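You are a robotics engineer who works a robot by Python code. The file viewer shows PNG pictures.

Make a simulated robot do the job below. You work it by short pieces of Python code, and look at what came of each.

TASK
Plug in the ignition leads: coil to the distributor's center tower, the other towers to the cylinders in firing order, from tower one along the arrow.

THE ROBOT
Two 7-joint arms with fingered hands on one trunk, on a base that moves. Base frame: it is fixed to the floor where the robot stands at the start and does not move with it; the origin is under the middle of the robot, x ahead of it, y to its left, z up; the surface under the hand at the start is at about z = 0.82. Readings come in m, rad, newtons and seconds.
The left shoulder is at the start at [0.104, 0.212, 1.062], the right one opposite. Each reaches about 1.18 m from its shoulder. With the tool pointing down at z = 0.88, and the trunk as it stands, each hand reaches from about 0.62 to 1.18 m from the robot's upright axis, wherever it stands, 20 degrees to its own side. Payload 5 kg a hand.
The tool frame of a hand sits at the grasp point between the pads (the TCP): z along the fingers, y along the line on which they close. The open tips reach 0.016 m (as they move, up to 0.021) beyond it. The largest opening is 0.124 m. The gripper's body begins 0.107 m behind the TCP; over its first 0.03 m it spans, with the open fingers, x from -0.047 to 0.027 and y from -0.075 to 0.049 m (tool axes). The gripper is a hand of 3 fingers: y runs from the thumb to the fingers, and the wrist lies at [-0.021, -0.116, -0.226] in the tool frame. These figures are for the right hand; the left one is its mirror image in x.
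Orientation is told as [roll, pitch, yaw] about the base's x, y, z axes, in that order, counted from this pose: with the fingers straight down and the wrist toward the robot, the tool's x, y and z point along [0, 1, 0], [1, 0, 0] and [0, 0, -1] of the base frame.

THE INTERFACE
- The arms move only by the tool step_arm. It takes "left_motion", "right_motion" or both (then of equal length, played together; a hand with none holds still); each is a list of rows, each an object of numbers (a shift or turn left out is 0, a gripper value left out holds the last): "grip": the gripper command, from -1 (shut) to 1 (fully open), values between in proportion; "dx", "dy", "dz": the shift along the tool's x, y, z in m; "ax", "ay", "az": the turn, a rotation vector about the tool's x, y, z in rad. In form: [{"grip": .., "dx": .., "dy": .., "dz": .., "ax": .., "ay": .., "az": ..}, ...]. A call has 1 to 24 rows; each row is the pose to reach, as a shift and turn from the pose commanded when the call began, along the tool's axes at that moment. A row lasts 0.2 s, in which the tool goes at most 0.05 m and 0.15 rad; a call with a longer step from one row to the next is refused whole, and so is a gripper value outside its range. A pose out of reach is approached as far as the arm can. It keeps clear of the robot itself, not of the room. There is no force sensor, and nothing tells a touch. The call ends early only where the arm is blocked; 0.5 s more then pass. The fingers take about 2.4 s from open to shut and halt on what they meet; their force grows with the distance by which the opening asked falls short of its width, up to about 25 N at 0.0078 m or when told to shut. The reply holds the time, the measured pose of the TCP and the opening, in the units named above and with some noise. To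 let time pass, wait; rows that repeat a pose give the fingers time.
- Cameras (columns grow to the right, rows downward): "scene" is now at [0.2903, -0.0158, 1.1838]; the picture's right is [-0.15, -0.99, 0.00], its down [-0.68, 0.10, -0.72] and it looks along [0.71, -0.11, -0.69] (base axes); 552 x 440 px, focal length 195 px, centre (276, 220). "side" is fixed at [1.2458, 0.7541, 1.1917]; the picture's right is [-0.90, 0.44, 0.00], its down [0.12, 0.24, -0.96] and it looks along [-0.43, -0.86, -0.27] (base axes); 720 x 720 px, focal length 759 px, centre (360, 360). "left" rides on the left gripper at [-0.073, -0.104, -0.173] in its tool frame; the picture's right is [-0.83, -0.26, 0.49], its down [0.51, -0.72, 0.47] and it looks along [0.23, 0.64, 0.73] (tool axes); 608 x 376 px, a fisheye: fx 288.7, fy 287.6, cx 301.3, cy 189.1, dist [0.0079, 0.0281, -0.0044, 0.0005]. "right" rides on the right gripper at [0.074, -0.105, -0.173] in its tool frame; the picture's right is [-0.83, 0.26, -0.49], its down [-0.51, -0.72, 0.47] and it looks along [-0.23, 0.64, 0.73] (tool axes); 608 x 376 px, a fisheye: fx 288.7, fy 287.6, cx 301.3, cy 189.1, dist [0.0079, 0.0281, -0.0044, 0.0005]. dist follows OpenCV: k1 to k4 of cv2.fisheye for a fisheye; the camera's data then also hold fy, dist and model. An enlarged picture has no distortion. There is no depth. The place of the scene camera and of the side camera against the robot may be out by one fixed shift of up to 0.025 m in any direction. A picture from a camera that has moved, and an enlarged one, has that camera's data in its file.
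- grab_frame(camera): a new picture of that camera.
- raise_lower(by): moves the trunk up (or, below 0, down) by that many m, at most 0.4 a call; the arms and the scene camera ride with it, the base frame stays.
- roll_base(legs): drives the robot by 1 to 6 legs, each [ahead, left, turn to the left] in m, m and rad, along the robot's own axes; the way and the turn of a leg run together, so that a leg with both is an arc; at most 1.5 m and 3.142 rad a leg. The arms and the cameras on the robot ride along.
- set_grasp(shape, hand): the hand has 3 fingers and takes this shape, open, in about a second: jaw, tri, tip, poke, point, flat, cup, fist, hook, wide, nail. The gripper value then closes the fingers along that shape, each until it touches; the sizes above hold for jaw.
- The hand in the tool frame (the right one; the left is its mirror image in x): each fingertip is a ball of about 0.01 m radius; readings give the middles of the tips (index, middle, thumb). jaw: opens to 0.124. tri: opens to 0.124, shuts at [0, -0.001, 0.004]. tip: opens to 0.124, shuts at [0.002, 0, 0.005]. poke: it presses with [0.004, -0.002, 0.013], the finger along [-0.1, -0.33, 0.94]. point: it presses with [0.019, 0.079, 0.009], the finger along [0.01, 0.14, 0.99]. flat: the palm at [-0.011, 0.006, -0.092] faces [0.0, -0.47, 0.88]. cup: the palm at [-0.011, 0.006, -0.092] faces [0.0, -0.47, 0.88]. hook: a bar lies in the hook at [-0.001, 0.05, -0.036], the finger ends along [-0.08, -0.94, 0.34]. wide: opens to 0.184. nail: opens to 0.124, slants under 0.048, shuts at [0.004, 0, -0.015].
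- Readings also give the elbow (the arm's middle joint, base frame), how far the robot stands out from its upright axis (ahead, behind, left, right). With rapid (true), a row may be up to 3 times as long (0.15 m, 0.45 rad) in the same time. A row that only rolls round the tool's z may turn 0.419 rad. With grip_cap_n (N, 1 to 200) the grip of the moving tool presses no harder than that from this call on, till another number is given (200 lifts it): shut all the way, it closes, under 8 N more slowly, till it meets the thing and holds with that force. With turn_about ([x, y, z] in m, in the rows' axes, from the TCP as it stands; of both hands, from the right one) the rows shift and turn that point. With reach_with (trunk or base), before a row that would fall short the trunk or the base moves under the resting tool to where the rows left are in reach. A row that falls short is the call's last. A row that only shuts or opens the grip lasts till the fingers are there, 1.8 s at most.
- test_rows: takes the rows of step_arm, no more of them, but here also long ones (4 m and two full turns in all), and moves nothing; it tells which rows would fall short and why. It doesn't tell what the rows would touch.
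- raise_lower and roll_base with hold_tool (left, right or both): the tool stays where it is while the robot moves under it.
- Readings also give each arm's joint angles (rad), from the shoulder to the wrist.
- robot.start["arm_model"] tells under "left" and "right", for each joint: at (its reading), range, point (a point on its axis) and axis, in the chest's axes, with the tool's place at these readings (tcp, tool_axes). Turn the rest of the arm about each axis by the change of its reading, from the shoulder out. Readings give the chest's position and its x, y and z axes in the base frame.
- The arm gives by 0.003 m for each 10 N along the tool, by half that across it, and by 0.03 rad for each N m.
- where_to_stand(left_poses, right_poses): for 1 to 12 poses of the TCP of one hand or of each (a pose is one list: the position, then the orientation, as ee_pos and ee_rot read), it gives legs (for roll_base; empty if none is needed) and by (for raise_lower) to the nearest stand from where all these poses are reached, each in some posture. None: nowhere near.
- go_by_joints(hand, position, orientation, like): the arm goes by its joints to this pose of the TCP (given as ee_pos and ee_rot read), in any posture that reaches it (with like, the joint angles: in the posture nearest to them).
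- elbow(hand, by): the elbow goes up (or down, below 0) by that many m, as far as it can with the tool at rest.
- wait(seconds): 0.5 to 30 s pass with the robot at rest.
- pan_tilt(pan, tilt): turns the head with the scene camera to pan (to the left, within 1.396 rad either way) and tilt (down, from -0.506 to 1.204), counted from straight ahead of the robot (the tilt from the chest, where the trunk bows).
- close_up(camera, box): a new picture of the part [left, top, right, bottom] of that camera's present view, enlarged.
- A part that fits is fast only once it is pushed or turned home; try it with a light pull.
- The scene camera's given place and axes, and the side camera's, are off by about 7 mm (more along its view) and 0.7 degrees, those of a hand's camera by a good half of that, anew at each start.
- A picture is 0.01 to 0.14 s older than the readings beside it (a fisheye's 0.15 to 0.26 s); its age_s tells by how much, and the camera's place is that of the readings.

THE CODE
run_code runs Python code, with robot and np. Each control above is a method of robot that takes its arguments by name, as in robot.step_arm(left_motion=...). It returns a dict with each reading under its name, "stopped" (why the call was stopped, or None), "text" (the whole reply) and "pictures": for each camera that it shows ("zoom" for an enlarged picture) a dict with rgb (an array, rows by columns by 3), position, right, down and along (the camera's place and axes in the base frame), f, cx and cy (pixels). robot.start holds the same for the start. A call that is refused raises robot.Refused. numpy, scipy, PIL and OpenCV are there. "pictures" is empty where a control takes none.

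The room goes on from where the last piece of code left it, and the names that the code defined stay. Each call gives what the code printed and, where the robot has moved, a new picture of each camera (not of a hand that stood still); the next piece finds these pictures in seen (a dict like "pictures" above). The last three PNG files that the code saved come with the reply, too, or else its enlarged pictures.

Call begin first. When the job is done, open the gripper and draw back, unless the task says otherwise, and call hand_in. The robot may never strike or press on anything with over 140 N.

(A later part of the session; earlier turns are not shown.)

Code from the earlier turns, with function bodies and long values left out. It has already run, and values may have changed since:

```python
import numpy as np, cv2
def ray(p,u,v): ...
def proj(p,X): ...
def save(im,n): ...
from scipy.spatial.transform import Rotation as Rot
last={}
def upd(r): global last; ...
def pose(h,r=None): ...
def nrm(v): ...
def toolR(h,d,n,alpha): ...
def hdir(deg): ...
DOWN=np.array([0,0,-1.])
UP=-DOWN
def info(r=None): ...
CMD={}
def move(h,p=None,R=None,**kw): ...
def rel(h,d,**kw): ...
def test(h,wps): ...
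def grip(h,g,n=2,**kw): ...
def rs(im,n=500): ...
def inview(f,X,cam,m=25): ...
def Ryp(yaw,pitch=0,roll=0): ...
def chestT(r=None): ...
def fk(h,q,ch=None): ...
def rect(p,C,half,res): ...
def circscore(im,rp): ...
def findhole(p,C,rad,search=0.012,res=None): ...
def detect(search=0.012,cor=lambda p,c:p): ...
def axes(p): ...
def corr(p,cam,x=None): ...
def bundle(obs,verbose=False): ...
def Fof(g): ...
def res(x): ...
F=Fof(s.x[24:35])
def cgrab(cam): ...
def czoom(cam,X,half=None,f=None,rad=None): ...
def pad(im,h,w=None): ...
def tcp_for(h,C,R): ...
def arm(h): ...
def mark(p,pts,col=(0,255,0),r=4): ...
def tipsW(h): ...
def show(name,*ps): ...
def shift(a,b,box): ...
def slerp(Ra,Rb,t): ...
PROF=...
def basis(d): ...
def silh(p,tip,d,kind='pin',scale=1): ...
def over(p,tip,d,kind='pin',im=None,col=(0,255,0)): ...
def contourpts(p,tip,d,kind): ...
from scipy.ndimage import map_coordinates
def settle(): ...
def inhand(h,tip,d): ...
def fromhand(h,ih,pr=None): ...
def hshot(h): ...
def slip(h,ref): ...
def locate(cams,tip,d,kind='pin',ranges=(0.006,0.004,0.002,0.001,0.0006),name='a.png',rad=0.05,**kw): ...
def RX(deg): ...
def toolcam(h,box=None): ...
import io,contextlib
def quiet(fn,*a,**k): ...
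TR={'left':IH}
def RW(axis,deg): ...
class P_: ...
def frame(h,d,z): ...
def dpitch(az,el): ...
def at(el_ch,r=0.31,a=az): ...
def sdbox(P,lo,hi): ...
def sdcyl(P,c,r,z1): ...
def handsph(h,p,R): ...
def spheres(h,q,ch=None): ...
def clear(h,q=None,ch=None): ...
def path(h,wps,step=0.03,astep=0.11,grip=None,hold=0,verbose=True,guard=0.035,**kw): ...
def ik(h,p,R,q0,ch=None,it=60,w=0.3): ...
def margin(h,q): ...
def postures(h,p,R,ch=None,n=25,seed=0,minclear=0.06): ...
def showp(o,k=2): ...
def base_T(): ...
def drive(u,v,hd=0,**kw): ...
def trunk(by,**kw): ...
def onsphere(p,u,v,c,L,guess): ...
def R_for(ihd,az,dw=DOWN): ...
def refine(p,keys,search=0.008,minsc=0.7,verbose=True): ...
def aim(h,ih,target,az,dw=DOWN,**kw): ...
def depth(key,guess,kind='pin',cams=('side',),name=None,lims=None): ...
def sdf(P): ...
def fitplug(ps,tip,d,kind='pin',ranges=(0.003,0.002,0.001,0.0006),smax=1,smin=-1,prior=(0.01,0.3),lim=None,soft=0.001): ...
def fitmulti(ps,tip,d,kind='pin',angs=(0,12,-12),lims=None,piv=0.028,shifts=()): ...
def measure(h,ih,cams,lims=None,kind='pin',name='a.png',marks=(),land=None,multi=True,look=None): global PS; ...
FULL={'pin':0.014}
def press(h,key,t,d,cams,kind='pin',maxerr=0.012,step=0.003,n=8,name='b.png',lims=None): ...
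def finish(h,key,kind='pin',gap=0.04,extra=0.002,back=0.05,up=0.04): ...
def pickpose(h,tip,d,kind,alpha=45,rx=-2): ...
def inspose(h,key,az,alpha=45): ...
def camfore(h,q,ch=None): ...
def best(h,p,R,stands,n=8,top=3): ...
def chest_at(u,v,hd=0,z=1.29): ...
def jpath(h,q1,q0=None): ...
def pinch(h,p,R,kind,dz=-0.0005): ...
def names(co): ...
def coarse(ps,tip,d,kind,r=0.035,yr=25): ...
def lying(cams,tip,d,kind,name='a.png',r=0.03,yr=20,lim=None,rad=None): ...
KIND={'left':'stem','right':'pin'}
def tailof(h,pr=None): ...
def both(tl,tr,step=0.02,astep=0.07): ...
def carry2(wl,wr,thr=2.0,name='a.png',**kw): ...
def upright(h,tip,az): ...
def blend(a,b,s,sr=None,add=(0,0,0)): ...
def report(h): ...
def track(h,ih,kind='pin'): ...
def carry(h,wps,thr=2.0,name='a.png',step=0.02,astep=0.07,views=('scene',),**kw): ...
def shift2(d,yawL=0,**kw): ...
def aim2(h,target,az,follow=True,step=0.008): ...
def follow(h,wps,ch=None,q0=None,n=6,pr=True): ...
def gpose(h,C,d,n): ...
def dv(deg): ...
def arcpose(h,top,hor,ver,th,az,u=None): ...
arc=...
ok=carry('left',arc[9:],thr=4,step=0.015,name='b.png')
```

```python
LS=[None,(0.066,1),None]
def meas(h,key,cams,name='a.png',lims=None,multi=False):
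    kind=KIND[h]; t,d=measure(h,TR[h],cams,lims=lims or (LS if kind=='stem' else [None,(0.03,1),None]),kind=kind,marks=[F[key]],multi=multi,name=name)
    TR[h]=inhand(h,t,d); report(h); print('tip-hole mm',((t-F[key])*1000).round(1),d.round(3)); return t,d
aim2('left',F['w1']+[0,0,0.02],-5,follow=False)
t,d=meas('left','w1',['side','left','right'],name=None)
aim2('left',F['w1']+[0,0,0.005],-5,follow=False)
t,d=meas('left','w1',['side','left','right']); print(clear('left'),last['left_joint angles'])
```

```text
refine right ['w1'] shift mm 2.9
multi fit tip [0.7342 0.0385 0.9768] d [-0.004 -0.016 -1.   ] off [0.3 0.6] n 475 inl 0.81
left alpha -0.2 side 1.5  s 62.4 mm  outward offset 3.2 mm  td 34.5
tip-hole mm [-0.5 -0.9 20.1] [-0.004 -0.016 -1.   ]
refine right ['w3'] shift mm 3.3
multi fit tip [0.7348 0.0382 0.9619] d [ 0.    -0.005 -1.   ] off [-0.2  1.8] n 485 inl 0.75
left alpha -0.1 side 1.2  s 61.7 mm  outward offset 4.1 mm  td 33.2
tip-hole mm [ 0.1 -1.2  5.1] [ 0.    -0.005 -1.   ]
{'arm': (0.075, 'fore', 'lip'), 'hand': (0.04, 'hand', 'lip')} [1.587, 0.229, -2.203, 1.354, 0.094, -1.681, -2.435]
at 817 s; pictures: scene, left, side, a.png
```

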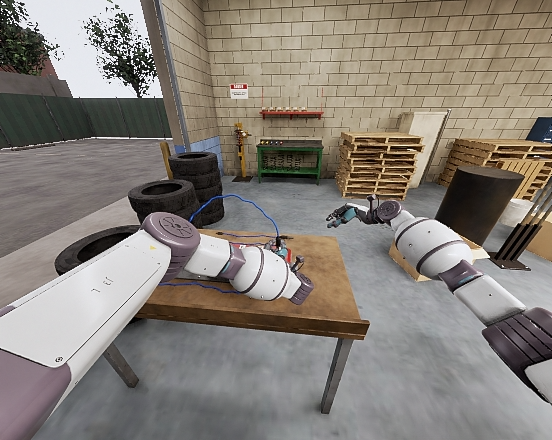

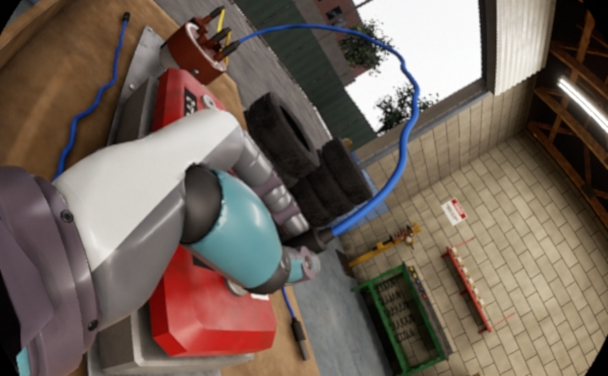

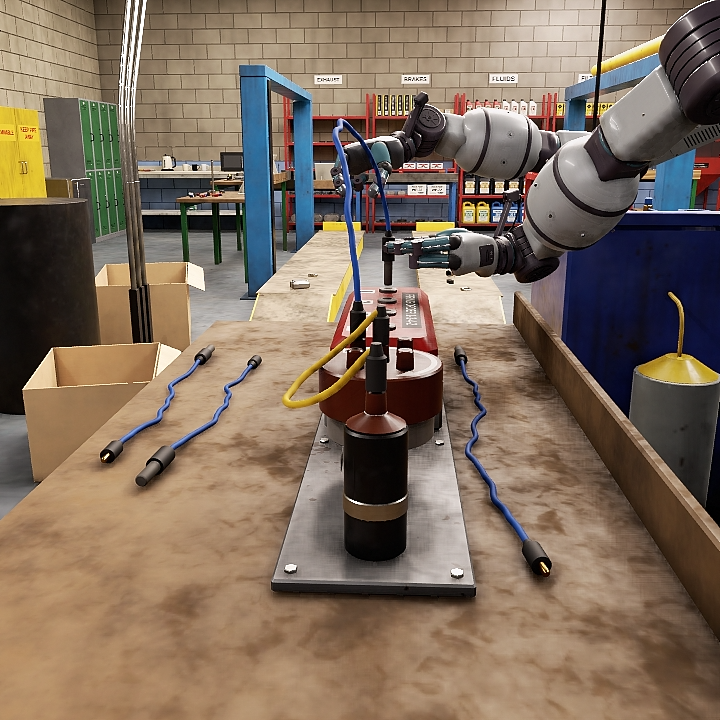

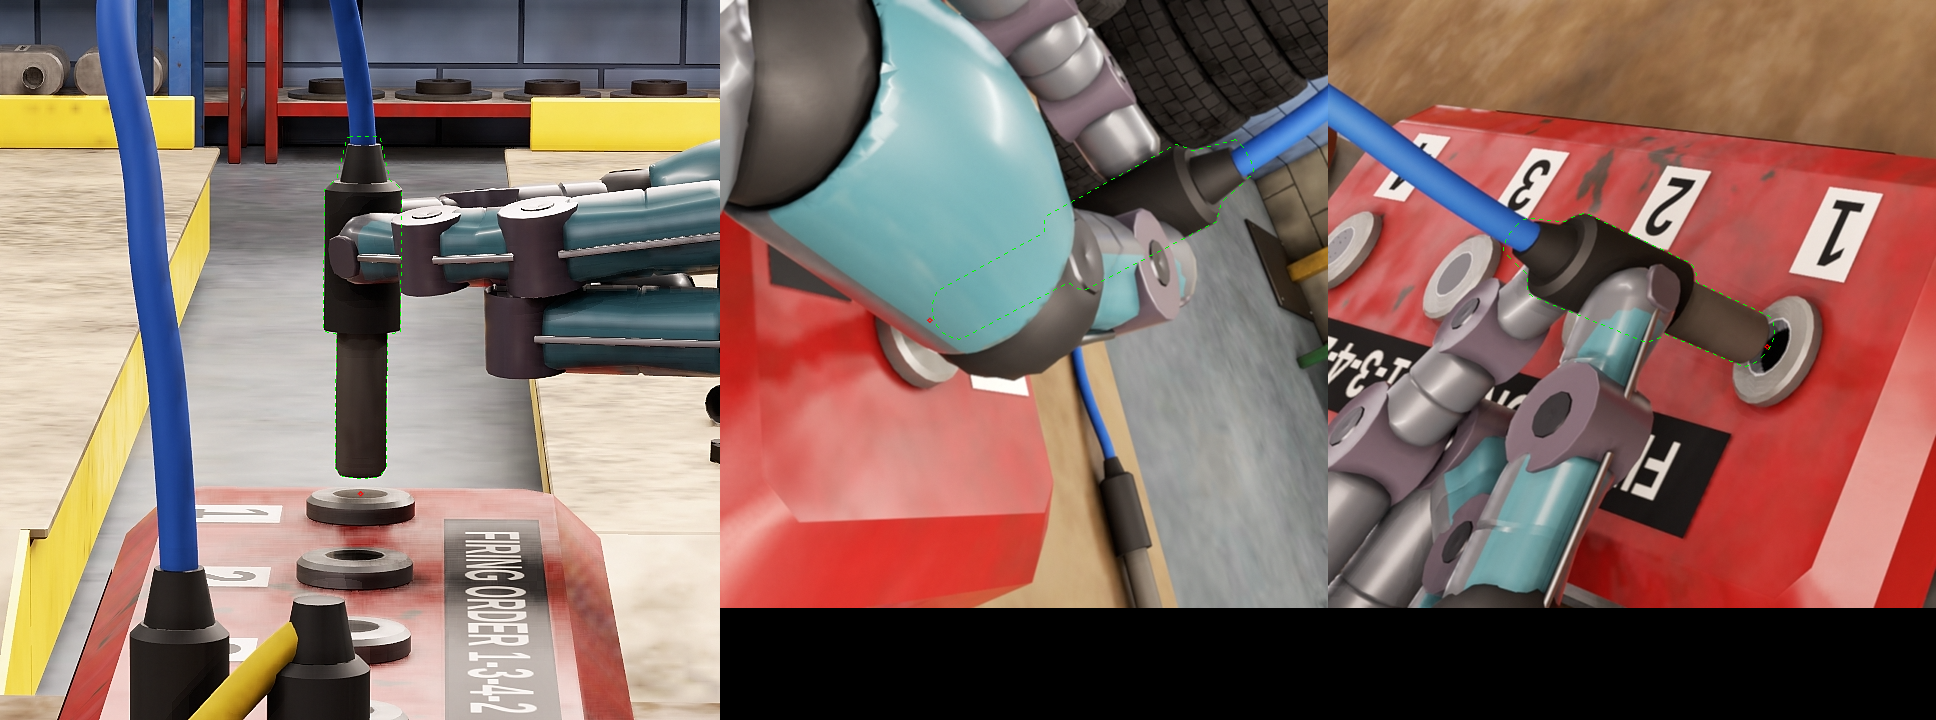

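```python
PROF['stem']=[(0,0.0057),(0.0015,0.007),(0.040,0.007),(0.040,0.0105),(0.078,0.0105),(0.080,0.0085),(0.080,0.0067),(0.090,0.0047)]
rel('left',[0,0.0007,0],verbose=False); settle()
t,d=press('left','w1',t+[0,0.0007,0],d,['side','right'],kind='stem',n=7,lims=[(0.035,1),(0.035,1)],maxerr=0.005); print(clear('left'))
```

```text
tip mm [0.2 1.7 0.3] d [-0.    0.04] score 180 err [-0.9 -0.7  0.2] tips [[-3, 16, 5], [0, -16, 3]]
tip mm [ 0.4  2.8 -3.1] d [-0.    0.05] score 194 err [-0.6 -1.8 -0.2] tips [[-3, 16, 5], [0, -16, 3]]
tip mm [ 0.6  3.8 -2.2] d [0.01 0.04] score 176 err [-1.  -1.7  0.8] tips [[-4, 15, 6], [-2, -17, 3]]
tip mm [ 0.4  2.1 -0.9] d [0.01 0.05] score 192 err [-1.4 -2.6  4.4] tips [[-5, 15, 5], [-2, -17, 3]]
tip mm [ 0.4  2.2 -1.1] d [0.01 0.05] score 192 err [-1.8 -2.1  6.1] tips [[-5, 15, 5], [-2, -17, 2]]
{'arm': (0.062, 'fore', 'lip'), 'hand': (0.027, 'hand', 'lip')}
at 824 s; pictures: scene, left, side, b.png, a.png
```

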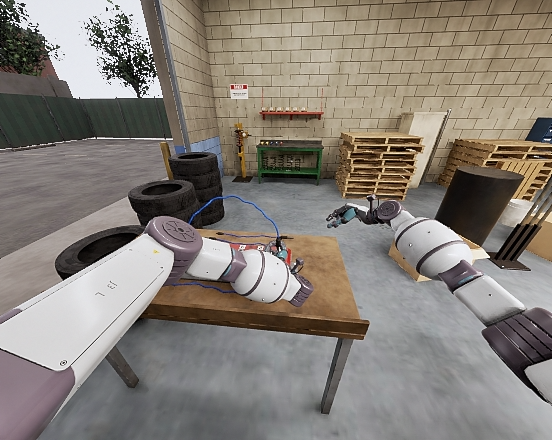

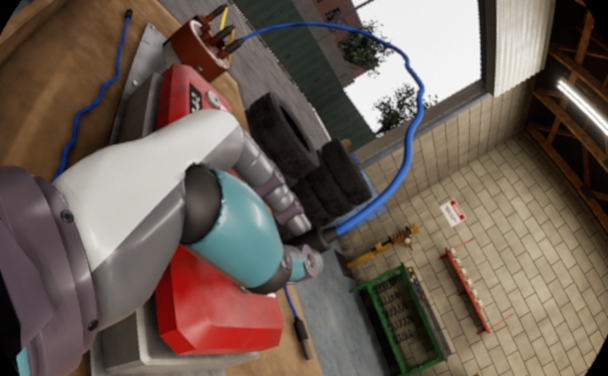

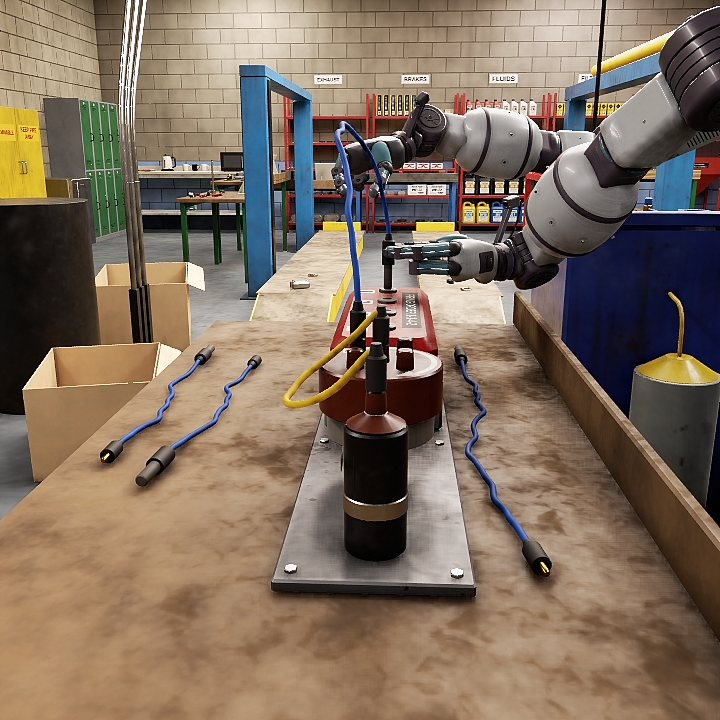

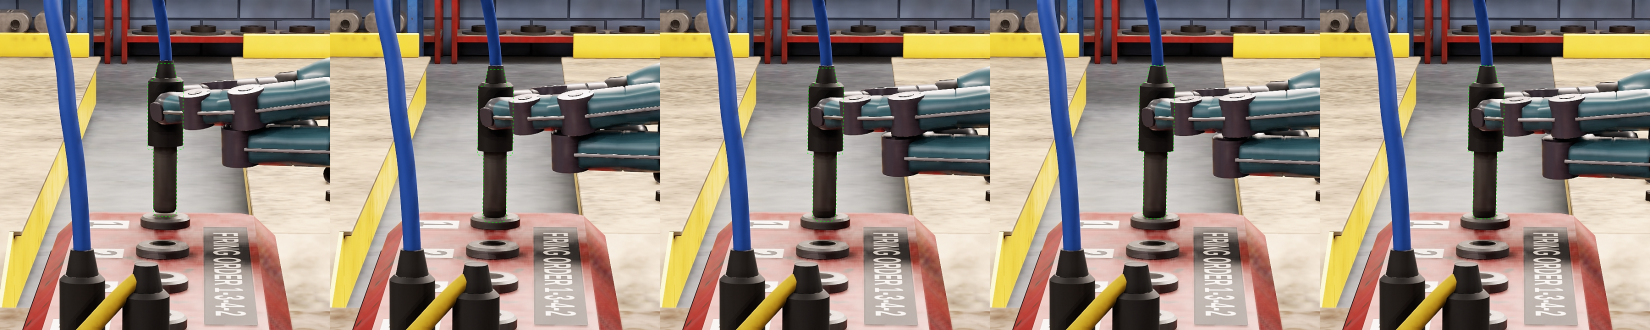

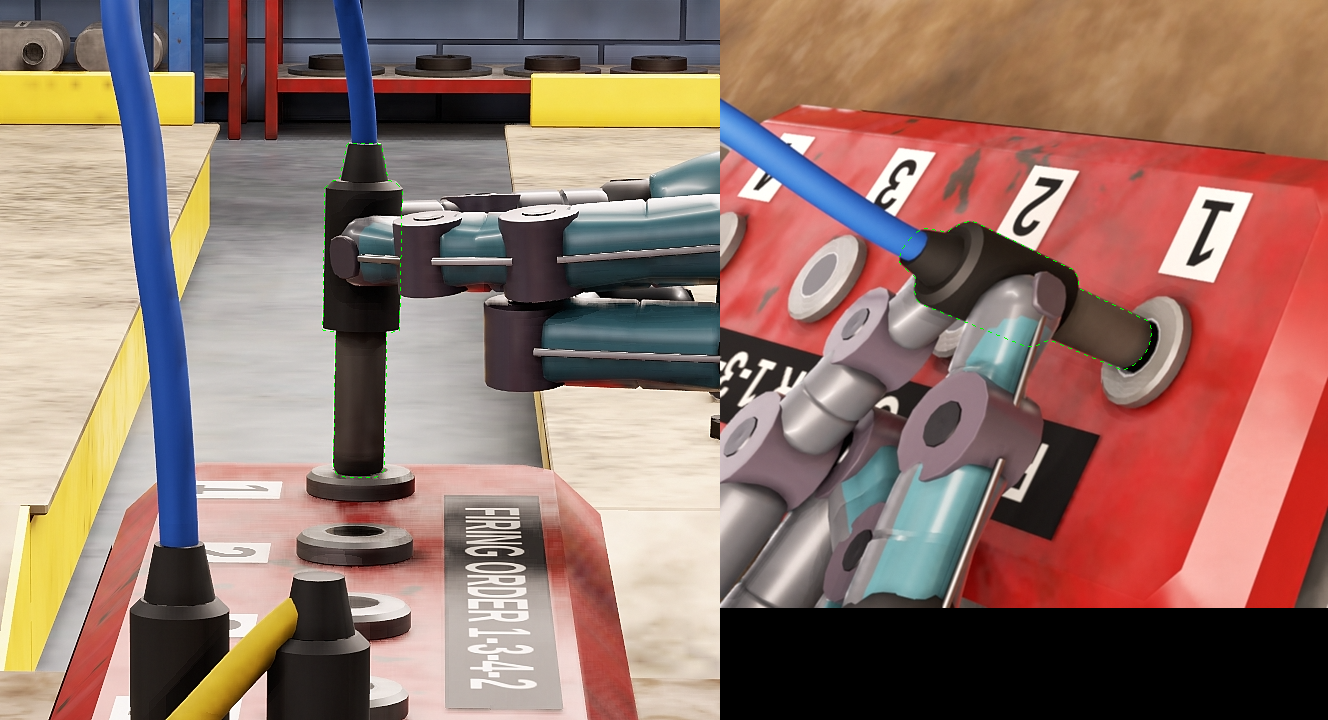

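```python
rel('left',[0,0,0.012],step=0.004,verbose=False); settle()
def rings(p,key,rs_=(0.0072,0.0125,0.015),im=None,z=0):
    im=(p['rgb'] if im is None else im).copy()
    for r in rs_:
        for a in np.linspace(0,2*np.pi,36,endpoint=False):
            uv=proj(p,F[key]+[r*np.cos(a),r*np.sin(a),z])-0.5
            if 0<=uv[0]<im.shape[1]-1 and 0<=uv[1]<im.shape[0]-1: cv2.circle(im,(int(round(uv[0])),int(round(uv[1]))),1,(255,255,0),-1)
    return im
pr=czoom('right',F['w1']+[0,0,0.02],rad=0.03); ps_=czoom('side',F['w1']+[0,0,0.02],rad=0.03)
show('a.png',rings(pr,'w1'),rings(ps_,'w1'))
```

```text
at 827 s; pictures: scene, left, side, a.png
```

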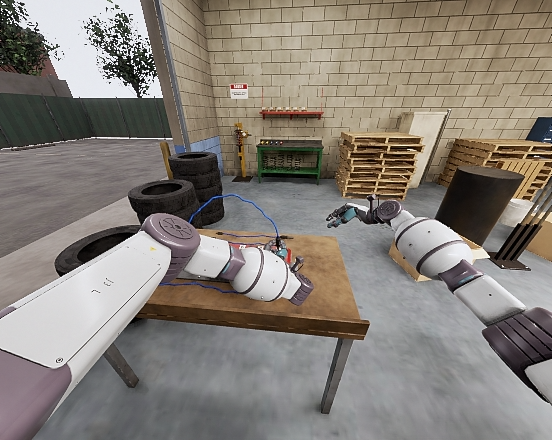

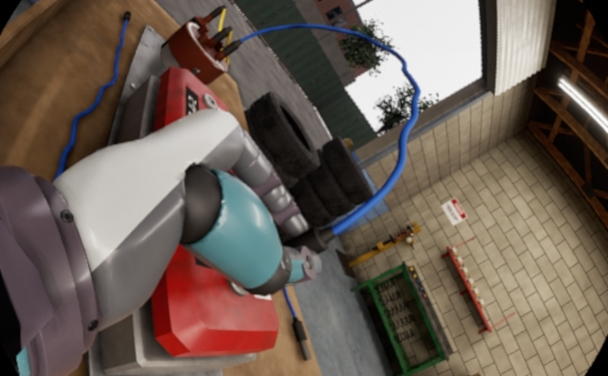

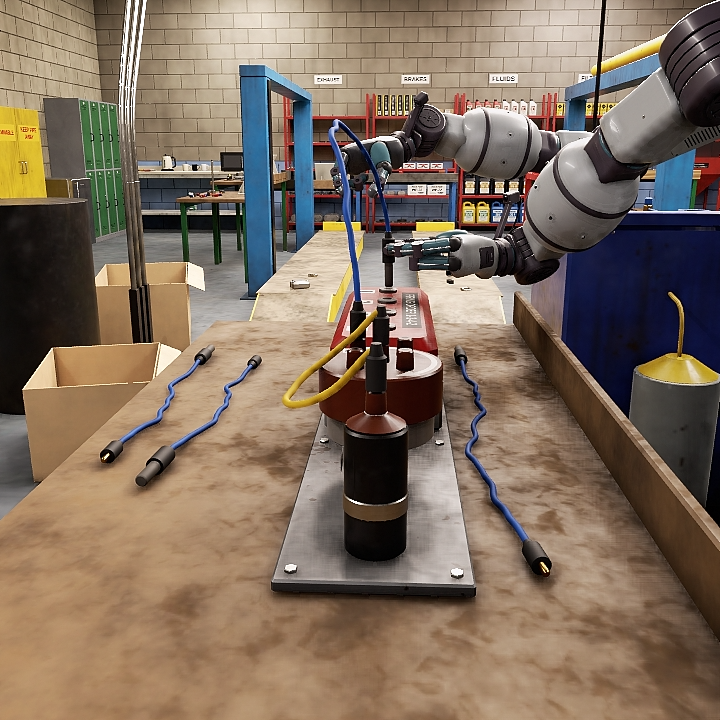

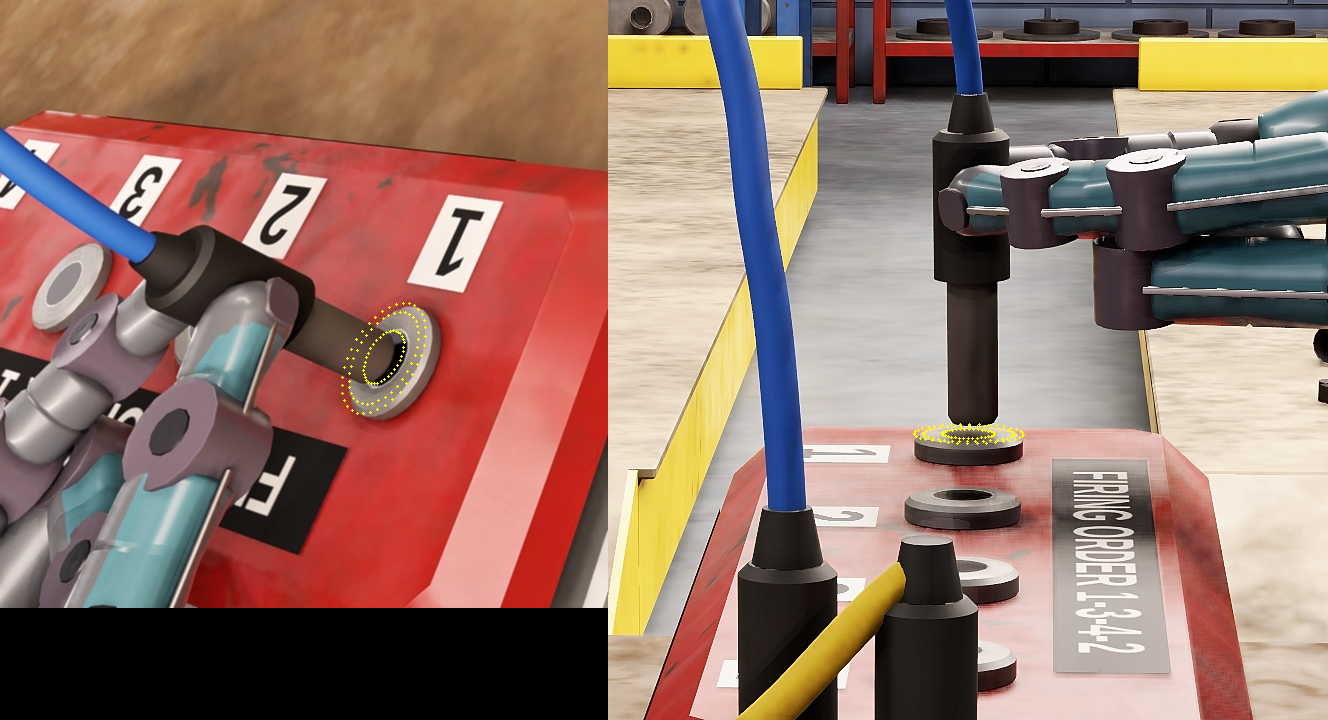

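```python
PROF['collar']=[(0,0.013),(0.002,0.015),(0.006,0.015)]
refine0=refine
def refine_w(p,key,search=0.006,verbose=True):
    cp=contourpts(p,F[key],UP,'collar')
    if len(cp)<20: return p
    uv=np.array([proj(p,F[key]-UP*s+n*r)-0.5 for s,r,n,g in cp]); gd=np.array([c[3] for c in cp])
    rgb=cv2.GaussianBlur(p['rgb'].astype(np.float32),(0,0),0.8); red=(rgb[...,0]-rgb[...,1])/(rgb[...,0]+20)
    L=np.linalg.norm(F[key]-p['position']); pm=p['f']/L; K=search*pm; g=np.arange(-K,K+0.01,0.5); k=max(1.2,0.0005*pm)
    O=np.stack(np.meshgrid(g,g),-1).reshape(-1,1,2); f=lambda xy: map_coordinates(red,[xy[...,1],xy[...,0]],order=1,mode='nearest')
    sc=np.clip(f(uv+O+k*gd)-f(uv+O-k*gd),-0.1,0.6).mean(1); o=O[sc.argmax(),0]
    c=proj(p,F[key]); a=nrm(ray(p,c[0]+o[0],c[1]+o[1])[1]); Q=Rot.from_rotvec(np.cross(a,nrm(F[key]-p['position']))).as_matrix(); q=dict(p)
    for kk in('right','down','along'): q[kk]=Q@p[kk]
    if verbose: print('collar',p.get('cam'),key,'shift mm',(o/pm*1000).round(1),'score %.2f'%sc.max())
    return q if sc.max()>0.06 else p
WKEY='w1'
def refine(p,keys,search=0.008,minsc=0.7,verbose=True):
    if keys and keys[0][0]=='w' and WKEY: return refine_w(p,WKEY,verbose=verbose)
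    return refine0(p,keys,search,minsc,verbose)
t,d=meas('left','w1',['side','left','right'],name=None)
show('b.png',over(PS[2],F['w1'],UP,'collar',im=over(PS[2],t,d,'stem'),col=(255,255,0)),over(PS[0],F['w1'],UP,'collar',im=over(PS[0],t,d,'stem'),col=(255,255,0)))
aim2('left',F['w1']+[0,0,0.002],-5,follow=False)
t,d=meas('left','w1',['side','left','right'])
```

```text
collar right w1 shift mm [1.1 0.5] score 0.23
multi fit tip [0.7334 0.039  0.9599] d [-0.017 -0.015 -1.   ] off [-0.  -0.3] n 513 inl 0.83
left alpha -1.1 side 0.5  s 60.6 mm  outward offset 3.5 mm  td 33.8
tip-hole mm [-1.3 -0.4  3.2] [-0.017 -0.015 -1.   ]
collar right w1 shift mm [0.9 0.7] score 0.23
multi fit tip [0.7349 0.0372 0.9571] d [-0.003 -0.038 -0.999] off [-0.7 -0.2] n 496 inl 0.71
left alpha -1.1 side -1.7  s 62.8 mm  outward offset 3.6 mm  td 34.3
tip-hole mm [ 0.2 -2.2  0.4] [-0.003 -0.038 -0.999]
at 829 s; pictures: scene, side, b.png, a.png
```

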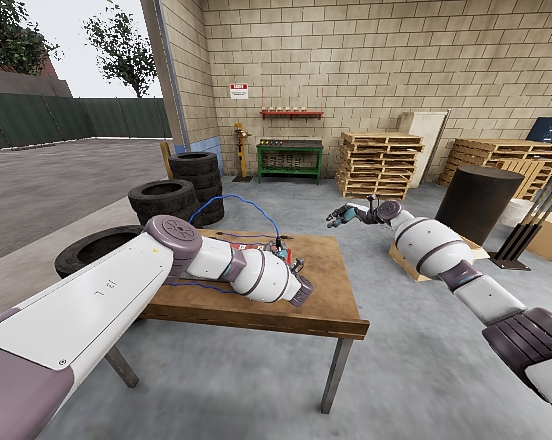

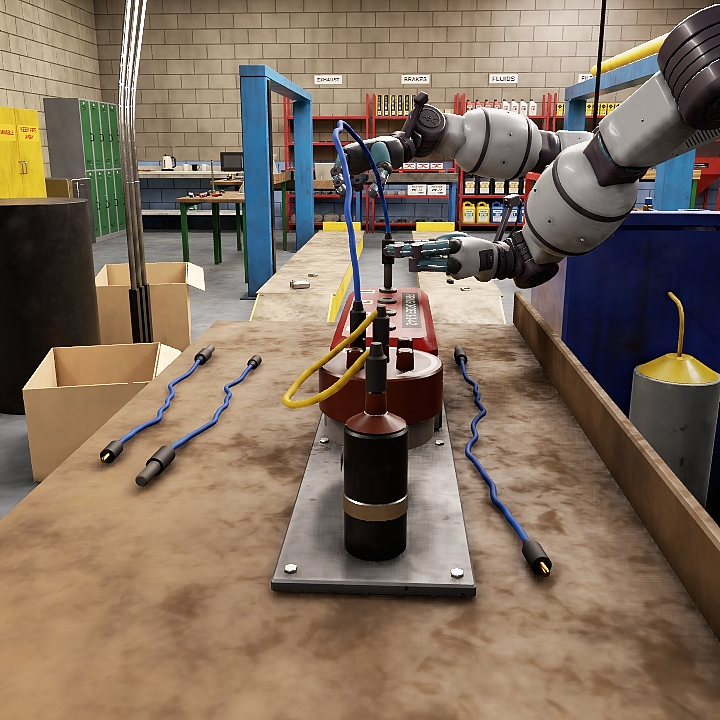

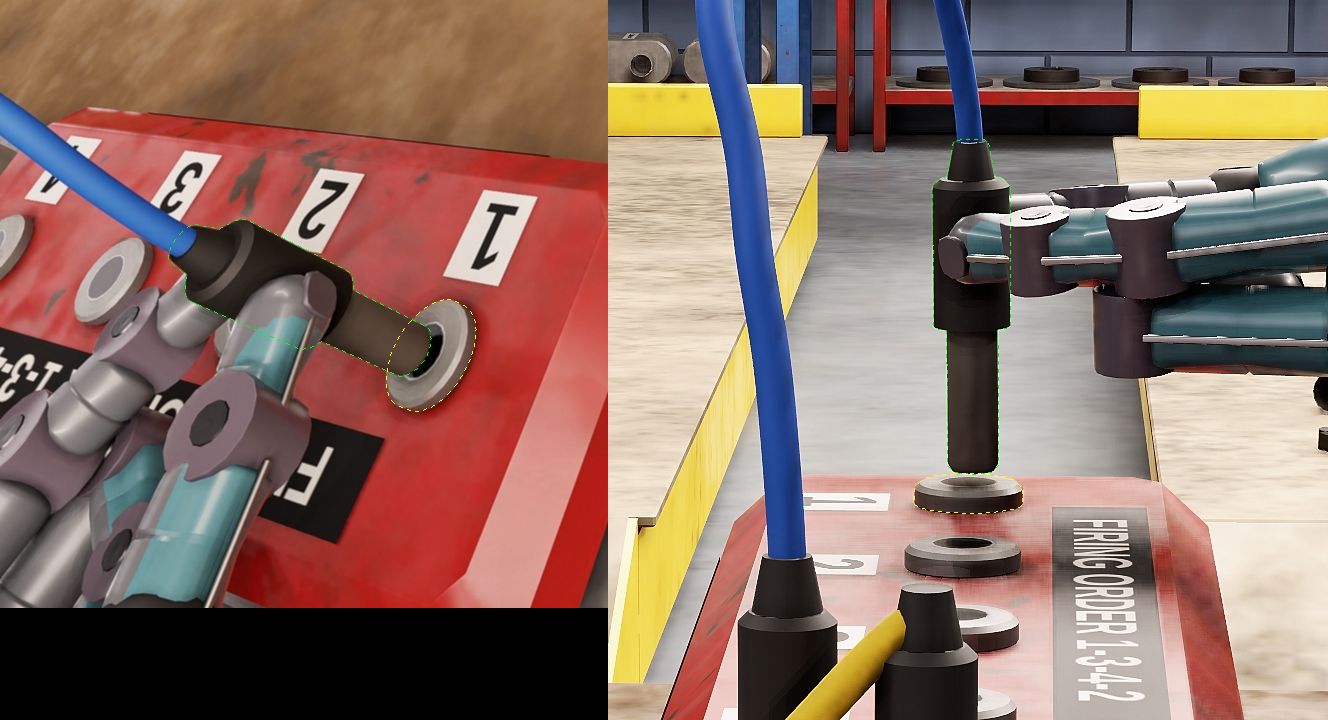

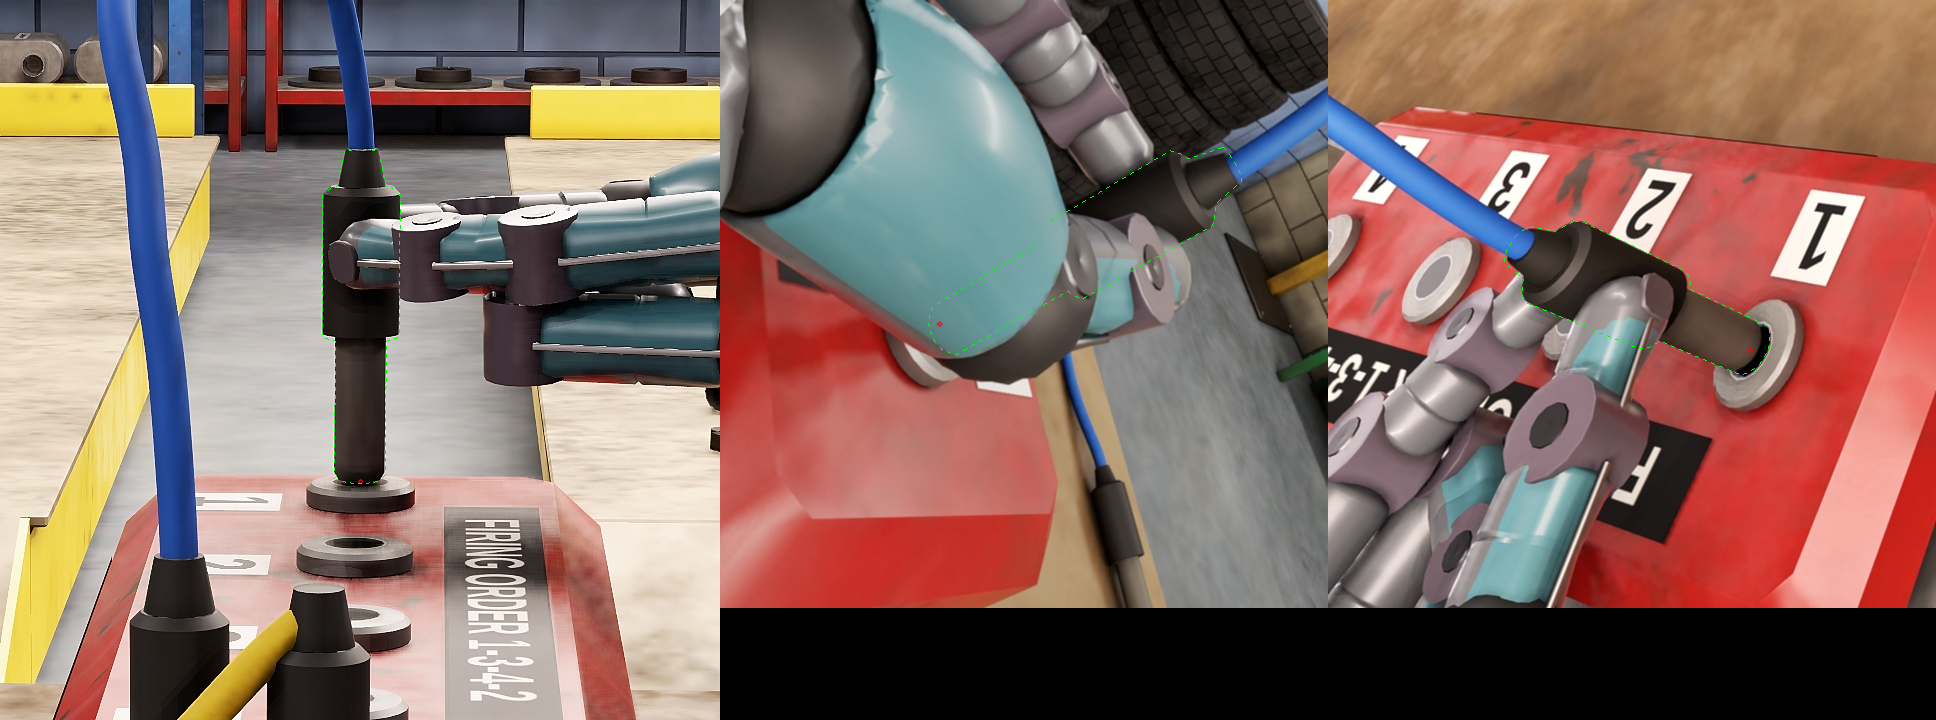

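```python
def zside(key,t,d,kind):
    p=czoom('side',F[key]+[0,0,0.03],rad=0.06); best_=None
    for g in (-0.002,0,0.002,0.004,0.006):
        buf=io.StringIO()
        with contextlib.redirect_stdout(buf): tt,dd=fitplug([p],t+[0,0,-g],d,kind,ranges=(0.0015,0.001,0.0006),lim=[(PROF[kind][-1][0]-0.055 if kind=='stem' else 0.03,1)],prior=(0.003,0.03))
        s=buf.getvalue().split(); sc=int(s[-3])*float(s[-1])
        if best_ is None or sc>best_[0]: best_=(sc,tt,dd)
    sc,tt,dd=best_; o=p['position']; tt=o+(tt-o)*(F[key][1]-o[1])/(tt[1]-o[1])
    return tt,nrm([dd[0],0,dd[2]]),p
def feel(h,key,t,steps,obs=None,maxerr=0.004):
    d=DOWN; ims=[]; im2=[]
    for s in steps:
        rel(h,s,step=0.004,verbose=False); settle(); t,d,p=zside(key,t+[s[0],0,s[2]/2],d,KIND[h]); err=pose(h)[0]-CMD[h][0]
        print(np.round(np.array(s)*1000,1),'tip',((t-F[key])*1000).round(1)[[0,2]],'du %.3f'%d[0],'err',(err*1000).round(1))
        ims.append(rs(over(p,t,d,KIND[h]),330))
        if obs: z=czoom(obs,F[key],half=50)['rgb']; im2.append(cv2.resize(z[154:454,154:454],(330,330),interpolation=cv2.INTER_CUBIC))
        if err[2]>maxerr: break
    save(np.vstack([np.hstack(x[-6:]) for x in(ims,im2) if x]),'a.png'); return t
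t=feel('left','w1',F['w1']+[0,0,0.0004],[[0,-0.001,0.001],[0,0,-0.002],[0,0,-0.002],[0,0,-0.002]],obs='right')
```

```text
[ 0. -1.  1.] tip [0.6 2.4] du 0.002 err [-1.8 -1.2 -0.9]
[ 0.  0. -2.] tip [-0.   0.4] du -0.002 err [-1.5 -1.8 -0. ]
[ 0.  0. -2.] tip [ 0.3 -1.3] du 0.002 err [-1.2 -2.3  0.3]
[ 0.  0. -2.] tip [ 0.3 -3.5] du 0.002 err [-1.7 -1.9 -0.3]
at 833 s; pictures: scene, left, side, a.png
```

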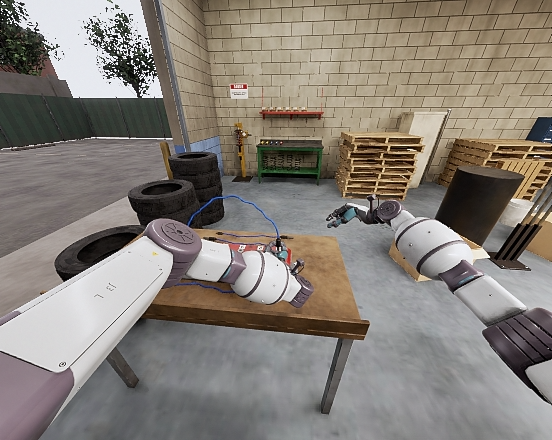

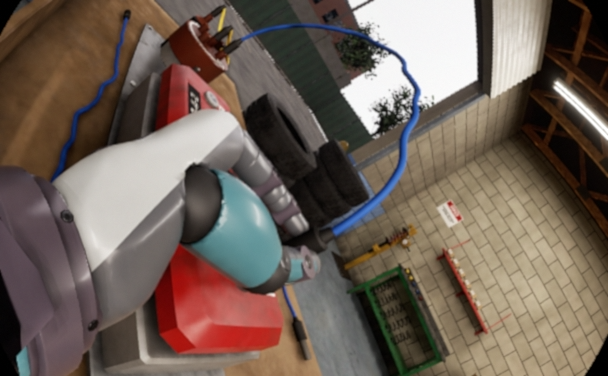

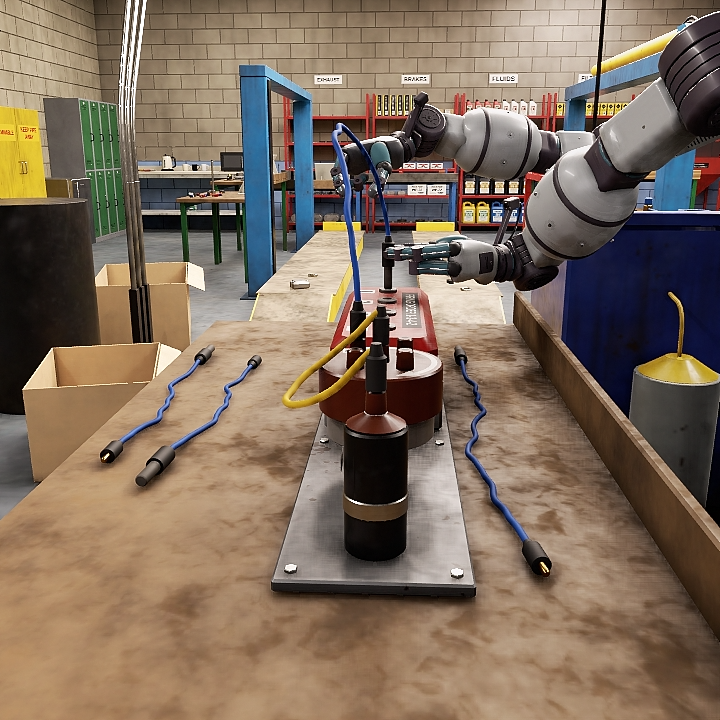

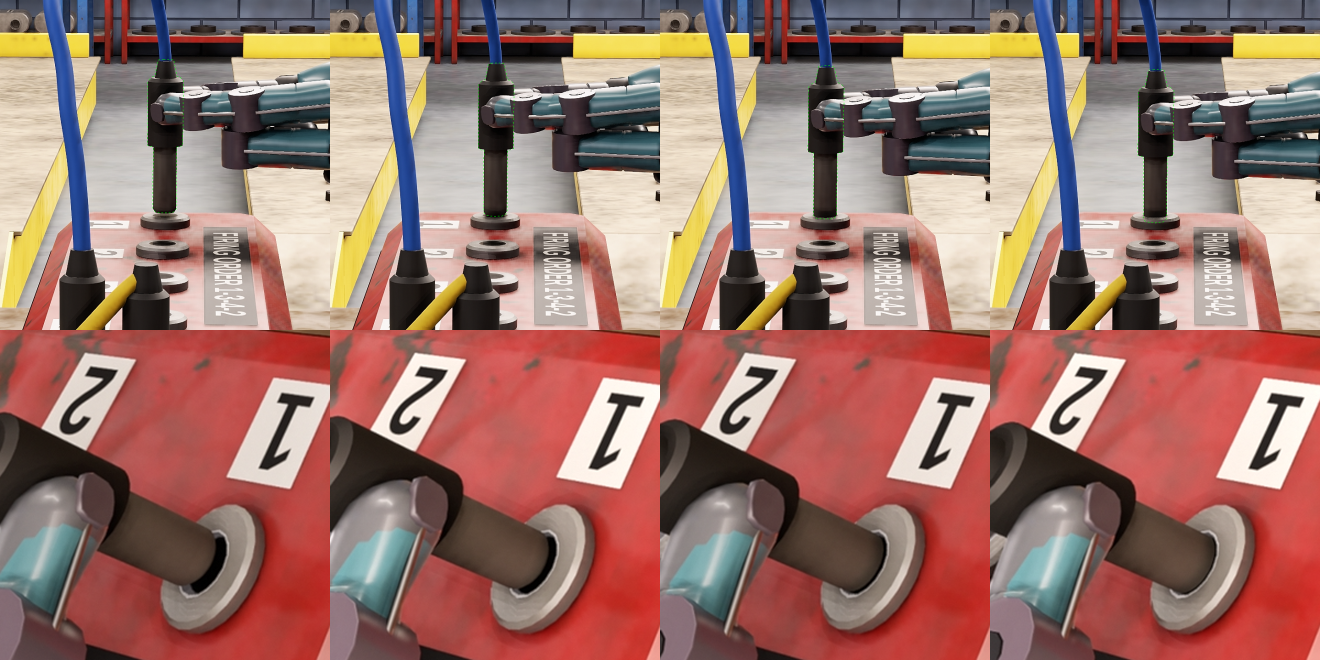

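```python
t=feel('left','w1',t,[[0,0,-0.004]]*4,obs='right'); print(clear('left'))
def pivot(h,deg,step=5):
    p_,R_=CMD[h]; T_=np.array(last[h+'_fingertips']); m=(T_[0]+T_[2])/2; C=p_+R_@m; ax=nrm(np.cross(UP,R_[:,2]))
    wps=[(C-RW(ax,a)@R_@m,RW(ax,a)@R_) for a in np.linspace(0,deg,int(abs(deg)/step)+1)[1:]]
    print(test(h,wps[-1:])[:200]); ok=path(h,wps,astep=0.05); settle(); return ok
if F['w1'][2]-t[2]>0.017:
    grip('left',-1,grip_cap_n=12); pivot('left',28); grip('left',-1,grip_cap_n=22); settle()
    t,d,p_=zside('w1',t,DOWN,'stem'); print((t-F['w1'])*1000,d,(pose('left')[0]-CMD['left'][0])*1000); show('b.png',over(p_,t,d,'stem'),czoom('right',F['w1']+[0,0,0.02],half=50))
```

```text
[ 0.  0. -4.] tip [ 0.  -7.2] du -0.006 err [-1.4 -2.2  0.4]
[ 0.  0. -4.] tip [  0.2 -11.4] du -0.005 err [-1.5 -2.1 -0.8]
[ 0.  0. -4.] tip [ -0.1 -16.2] du -0.008 err [-1.1 -2.   0.2]
[ 0.  0. -4.] tip [ -0.  -17.3] du 0.001 err [-2.2 -1.6  0.3]
{'arm': (0.047, 'fore', 'lip'), 'hand': (0.011, 'hand', 'lip')}
gap 0.0116 tips [[-0.0029, 0.0155, 0.0064], [0.0112, -0.0025, -0.0706], [-0.0009, -0.0172, 0.0032]] None
every row is in reach
left fingertips at the last pose, as now bent (base frame): [[0.666, -0.314, 1.0], [0.593, -0.286, 1.021], [0.644, -0.339, 1.0]]
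left at [0.7253 0.0391 0.9997] err mm [-1.7 -1.9  0.2] gap 0.0152 q [1.66, 0.29, -2.1, 1.44, 0.42, -1.54, -2.85] {'arm': (0.152, 'fore', 'lip'), 'hand': (0.049, 'hand', 'cover')}
gap 0.0122 tips [[-0.0027, 0.0162, 0.0054], [0.0119, -0.0034, -0.0711], [0.0007, -0.0158, 0.003]] None
[  0.1575   0.     -18.6066] [-0.0101  0.     -0.9999] [-1.558  -1.8439  0.3238]
at 845 s; pictures: scene, left, side, a.png, b.png
```

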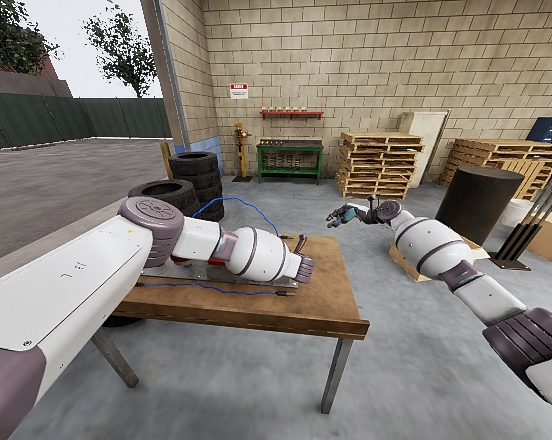

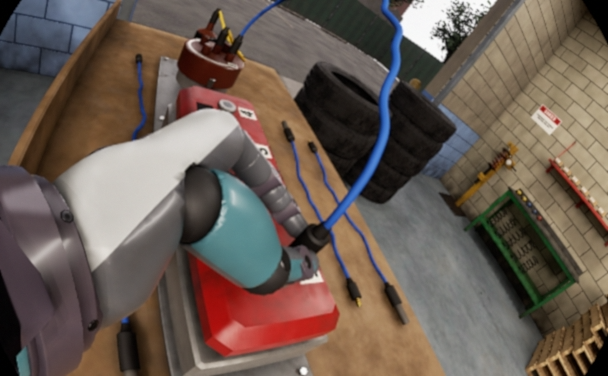

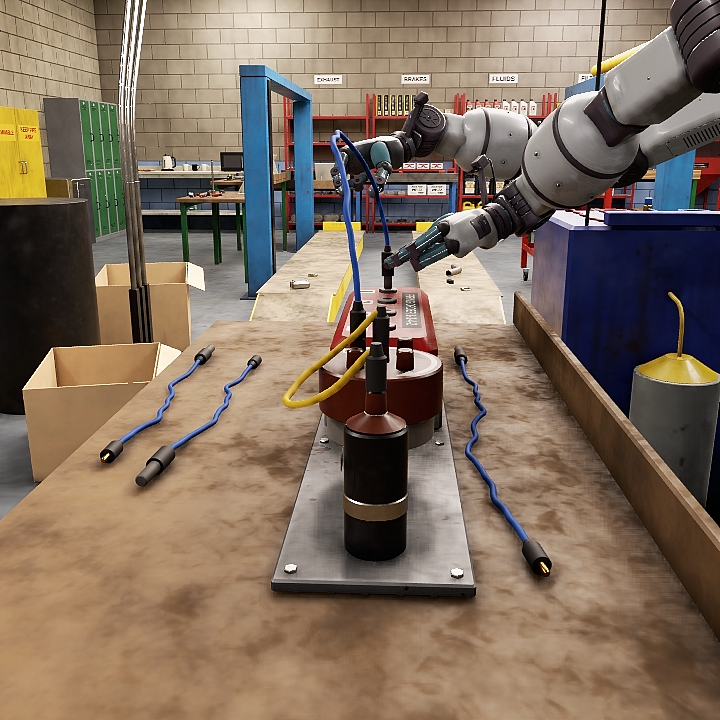

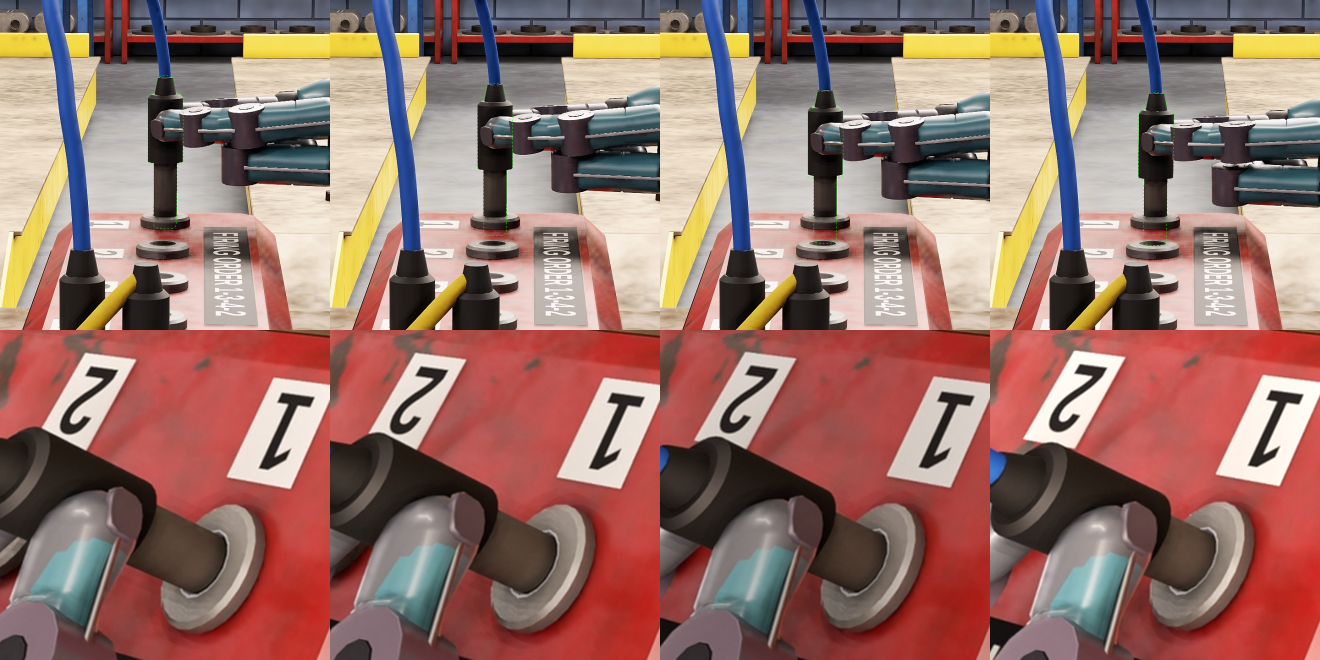

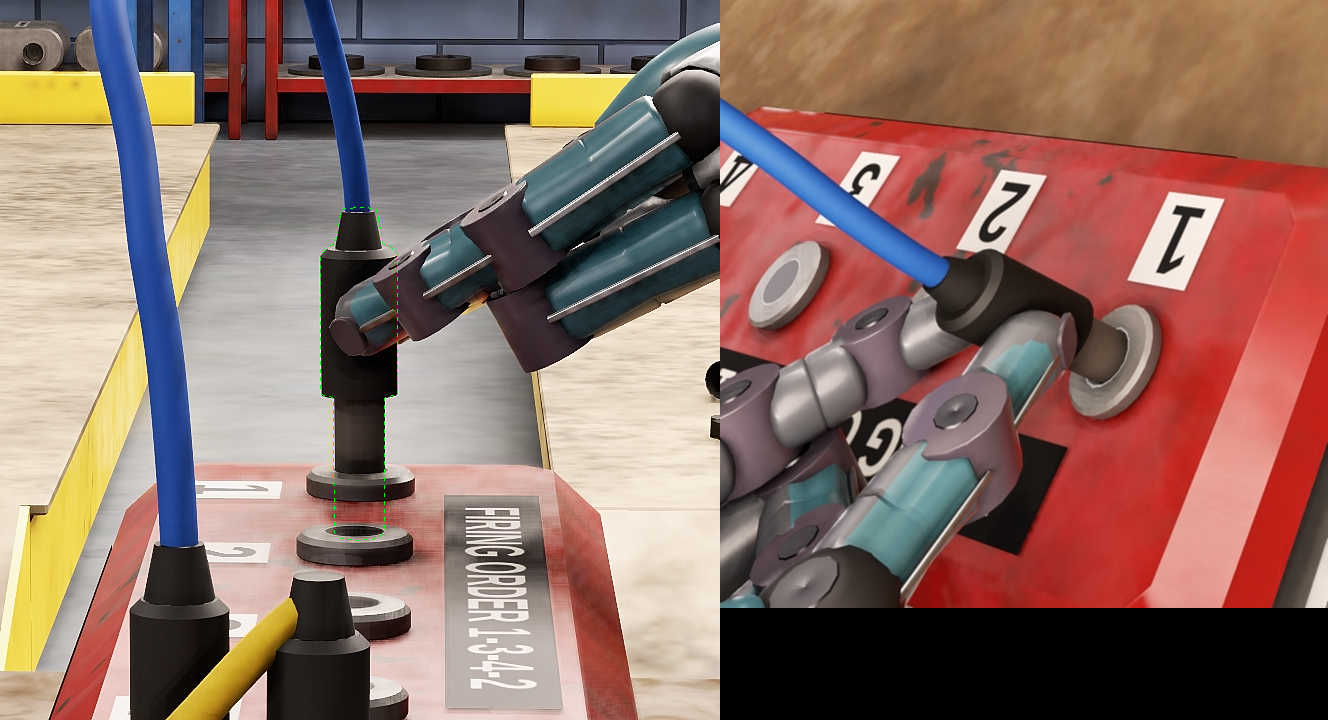

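```python
def pushhome(h,key,t,obs=None,maxerr=0.011,n=12):
    kind=KIND[h]; d=DOWN; ims=[]
    for i in range(n):
        if not rel(h,[0,0,-0.003],step=0.004,verbose=False): break
        settle(); t,d,p=zside(key,t+[0,0,-0.001],d,kind); err=pose(h)[0]-CMD[h][0]
        print('tip',((t-F[key])*1000).round(1)[[0,2]],'du %.3f'%d[0],'err',(err*1000).round(1),(np.array(last[h+'_fingertips'])[::2]*1000).round().astype(int).tolist())
        ims.append(rs(over(p,t,d,kind),330))
        if F[key][2]-t[2]>FULL[kind]-0.0008 or err[2]>maxerr: break
    save(np.hstack(ims[-6:]),'a.png'); show('b.png',over(p,t,d,kind),*([czoom(obs,F[key]+[0,0,0.02],rad=0.04)] if obs else [])); return t
t=pushhome('left','w1',t,obs='right')
```

```text
tip [  0.  -19.1] du -0.009 err [-3.  -0.7  2.9] [[-2, 15, 5], [-1, -17, 3]]
tip [ -0.2 -20.9] du -0.016 err [-3.  -1.4  3.6] [[-2, 15, 5], [-1, -17, 3]]
tip [ -0.  -22.6] du -0.009 err [-3.1 -1.9  5.5] [[-2, 15, 5], [-1, -17, 3]]
tip [  0.  -23.1] du -0.003 err [-2.5 -2.4  6.7] [[-2, 15, 5], [-1, -17, 3]]
tip [  0.1 -23.7] du -0.005 err [-2.4 -2.   8.5] [[-2, 15, 5], [-2, -16, 3]]
tip [ -0.2 -28.1] du -0.010 err [-2.6 -1.6  8.2] [[-2, 15, 5], [-1, -16, 3]]
tip [ -0.1 -32.1] du -0.008 err [-3.  -0.1  7.1] [[-2, 15, 5], [-2, -17, 3]]
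tip [ -0.1 -35.1] du -0.007 err [-1.6 -1.5  6.9] [[-2, 15, 5], [-2, -17, 3]]
tip [ -0.1 -37.9] du -0.008 err [-2.9 -1.1  7.9] [[-2, 15, 5], [-2, -17, 3]]
tip [ -0.4 -40.8] du -0.016 err [-3.1 -0.4  8.2] [[-2, 15, 5], [-2, -17, 3]]
at 855 s; pictures: scene, left, side, a.png, b.png
```

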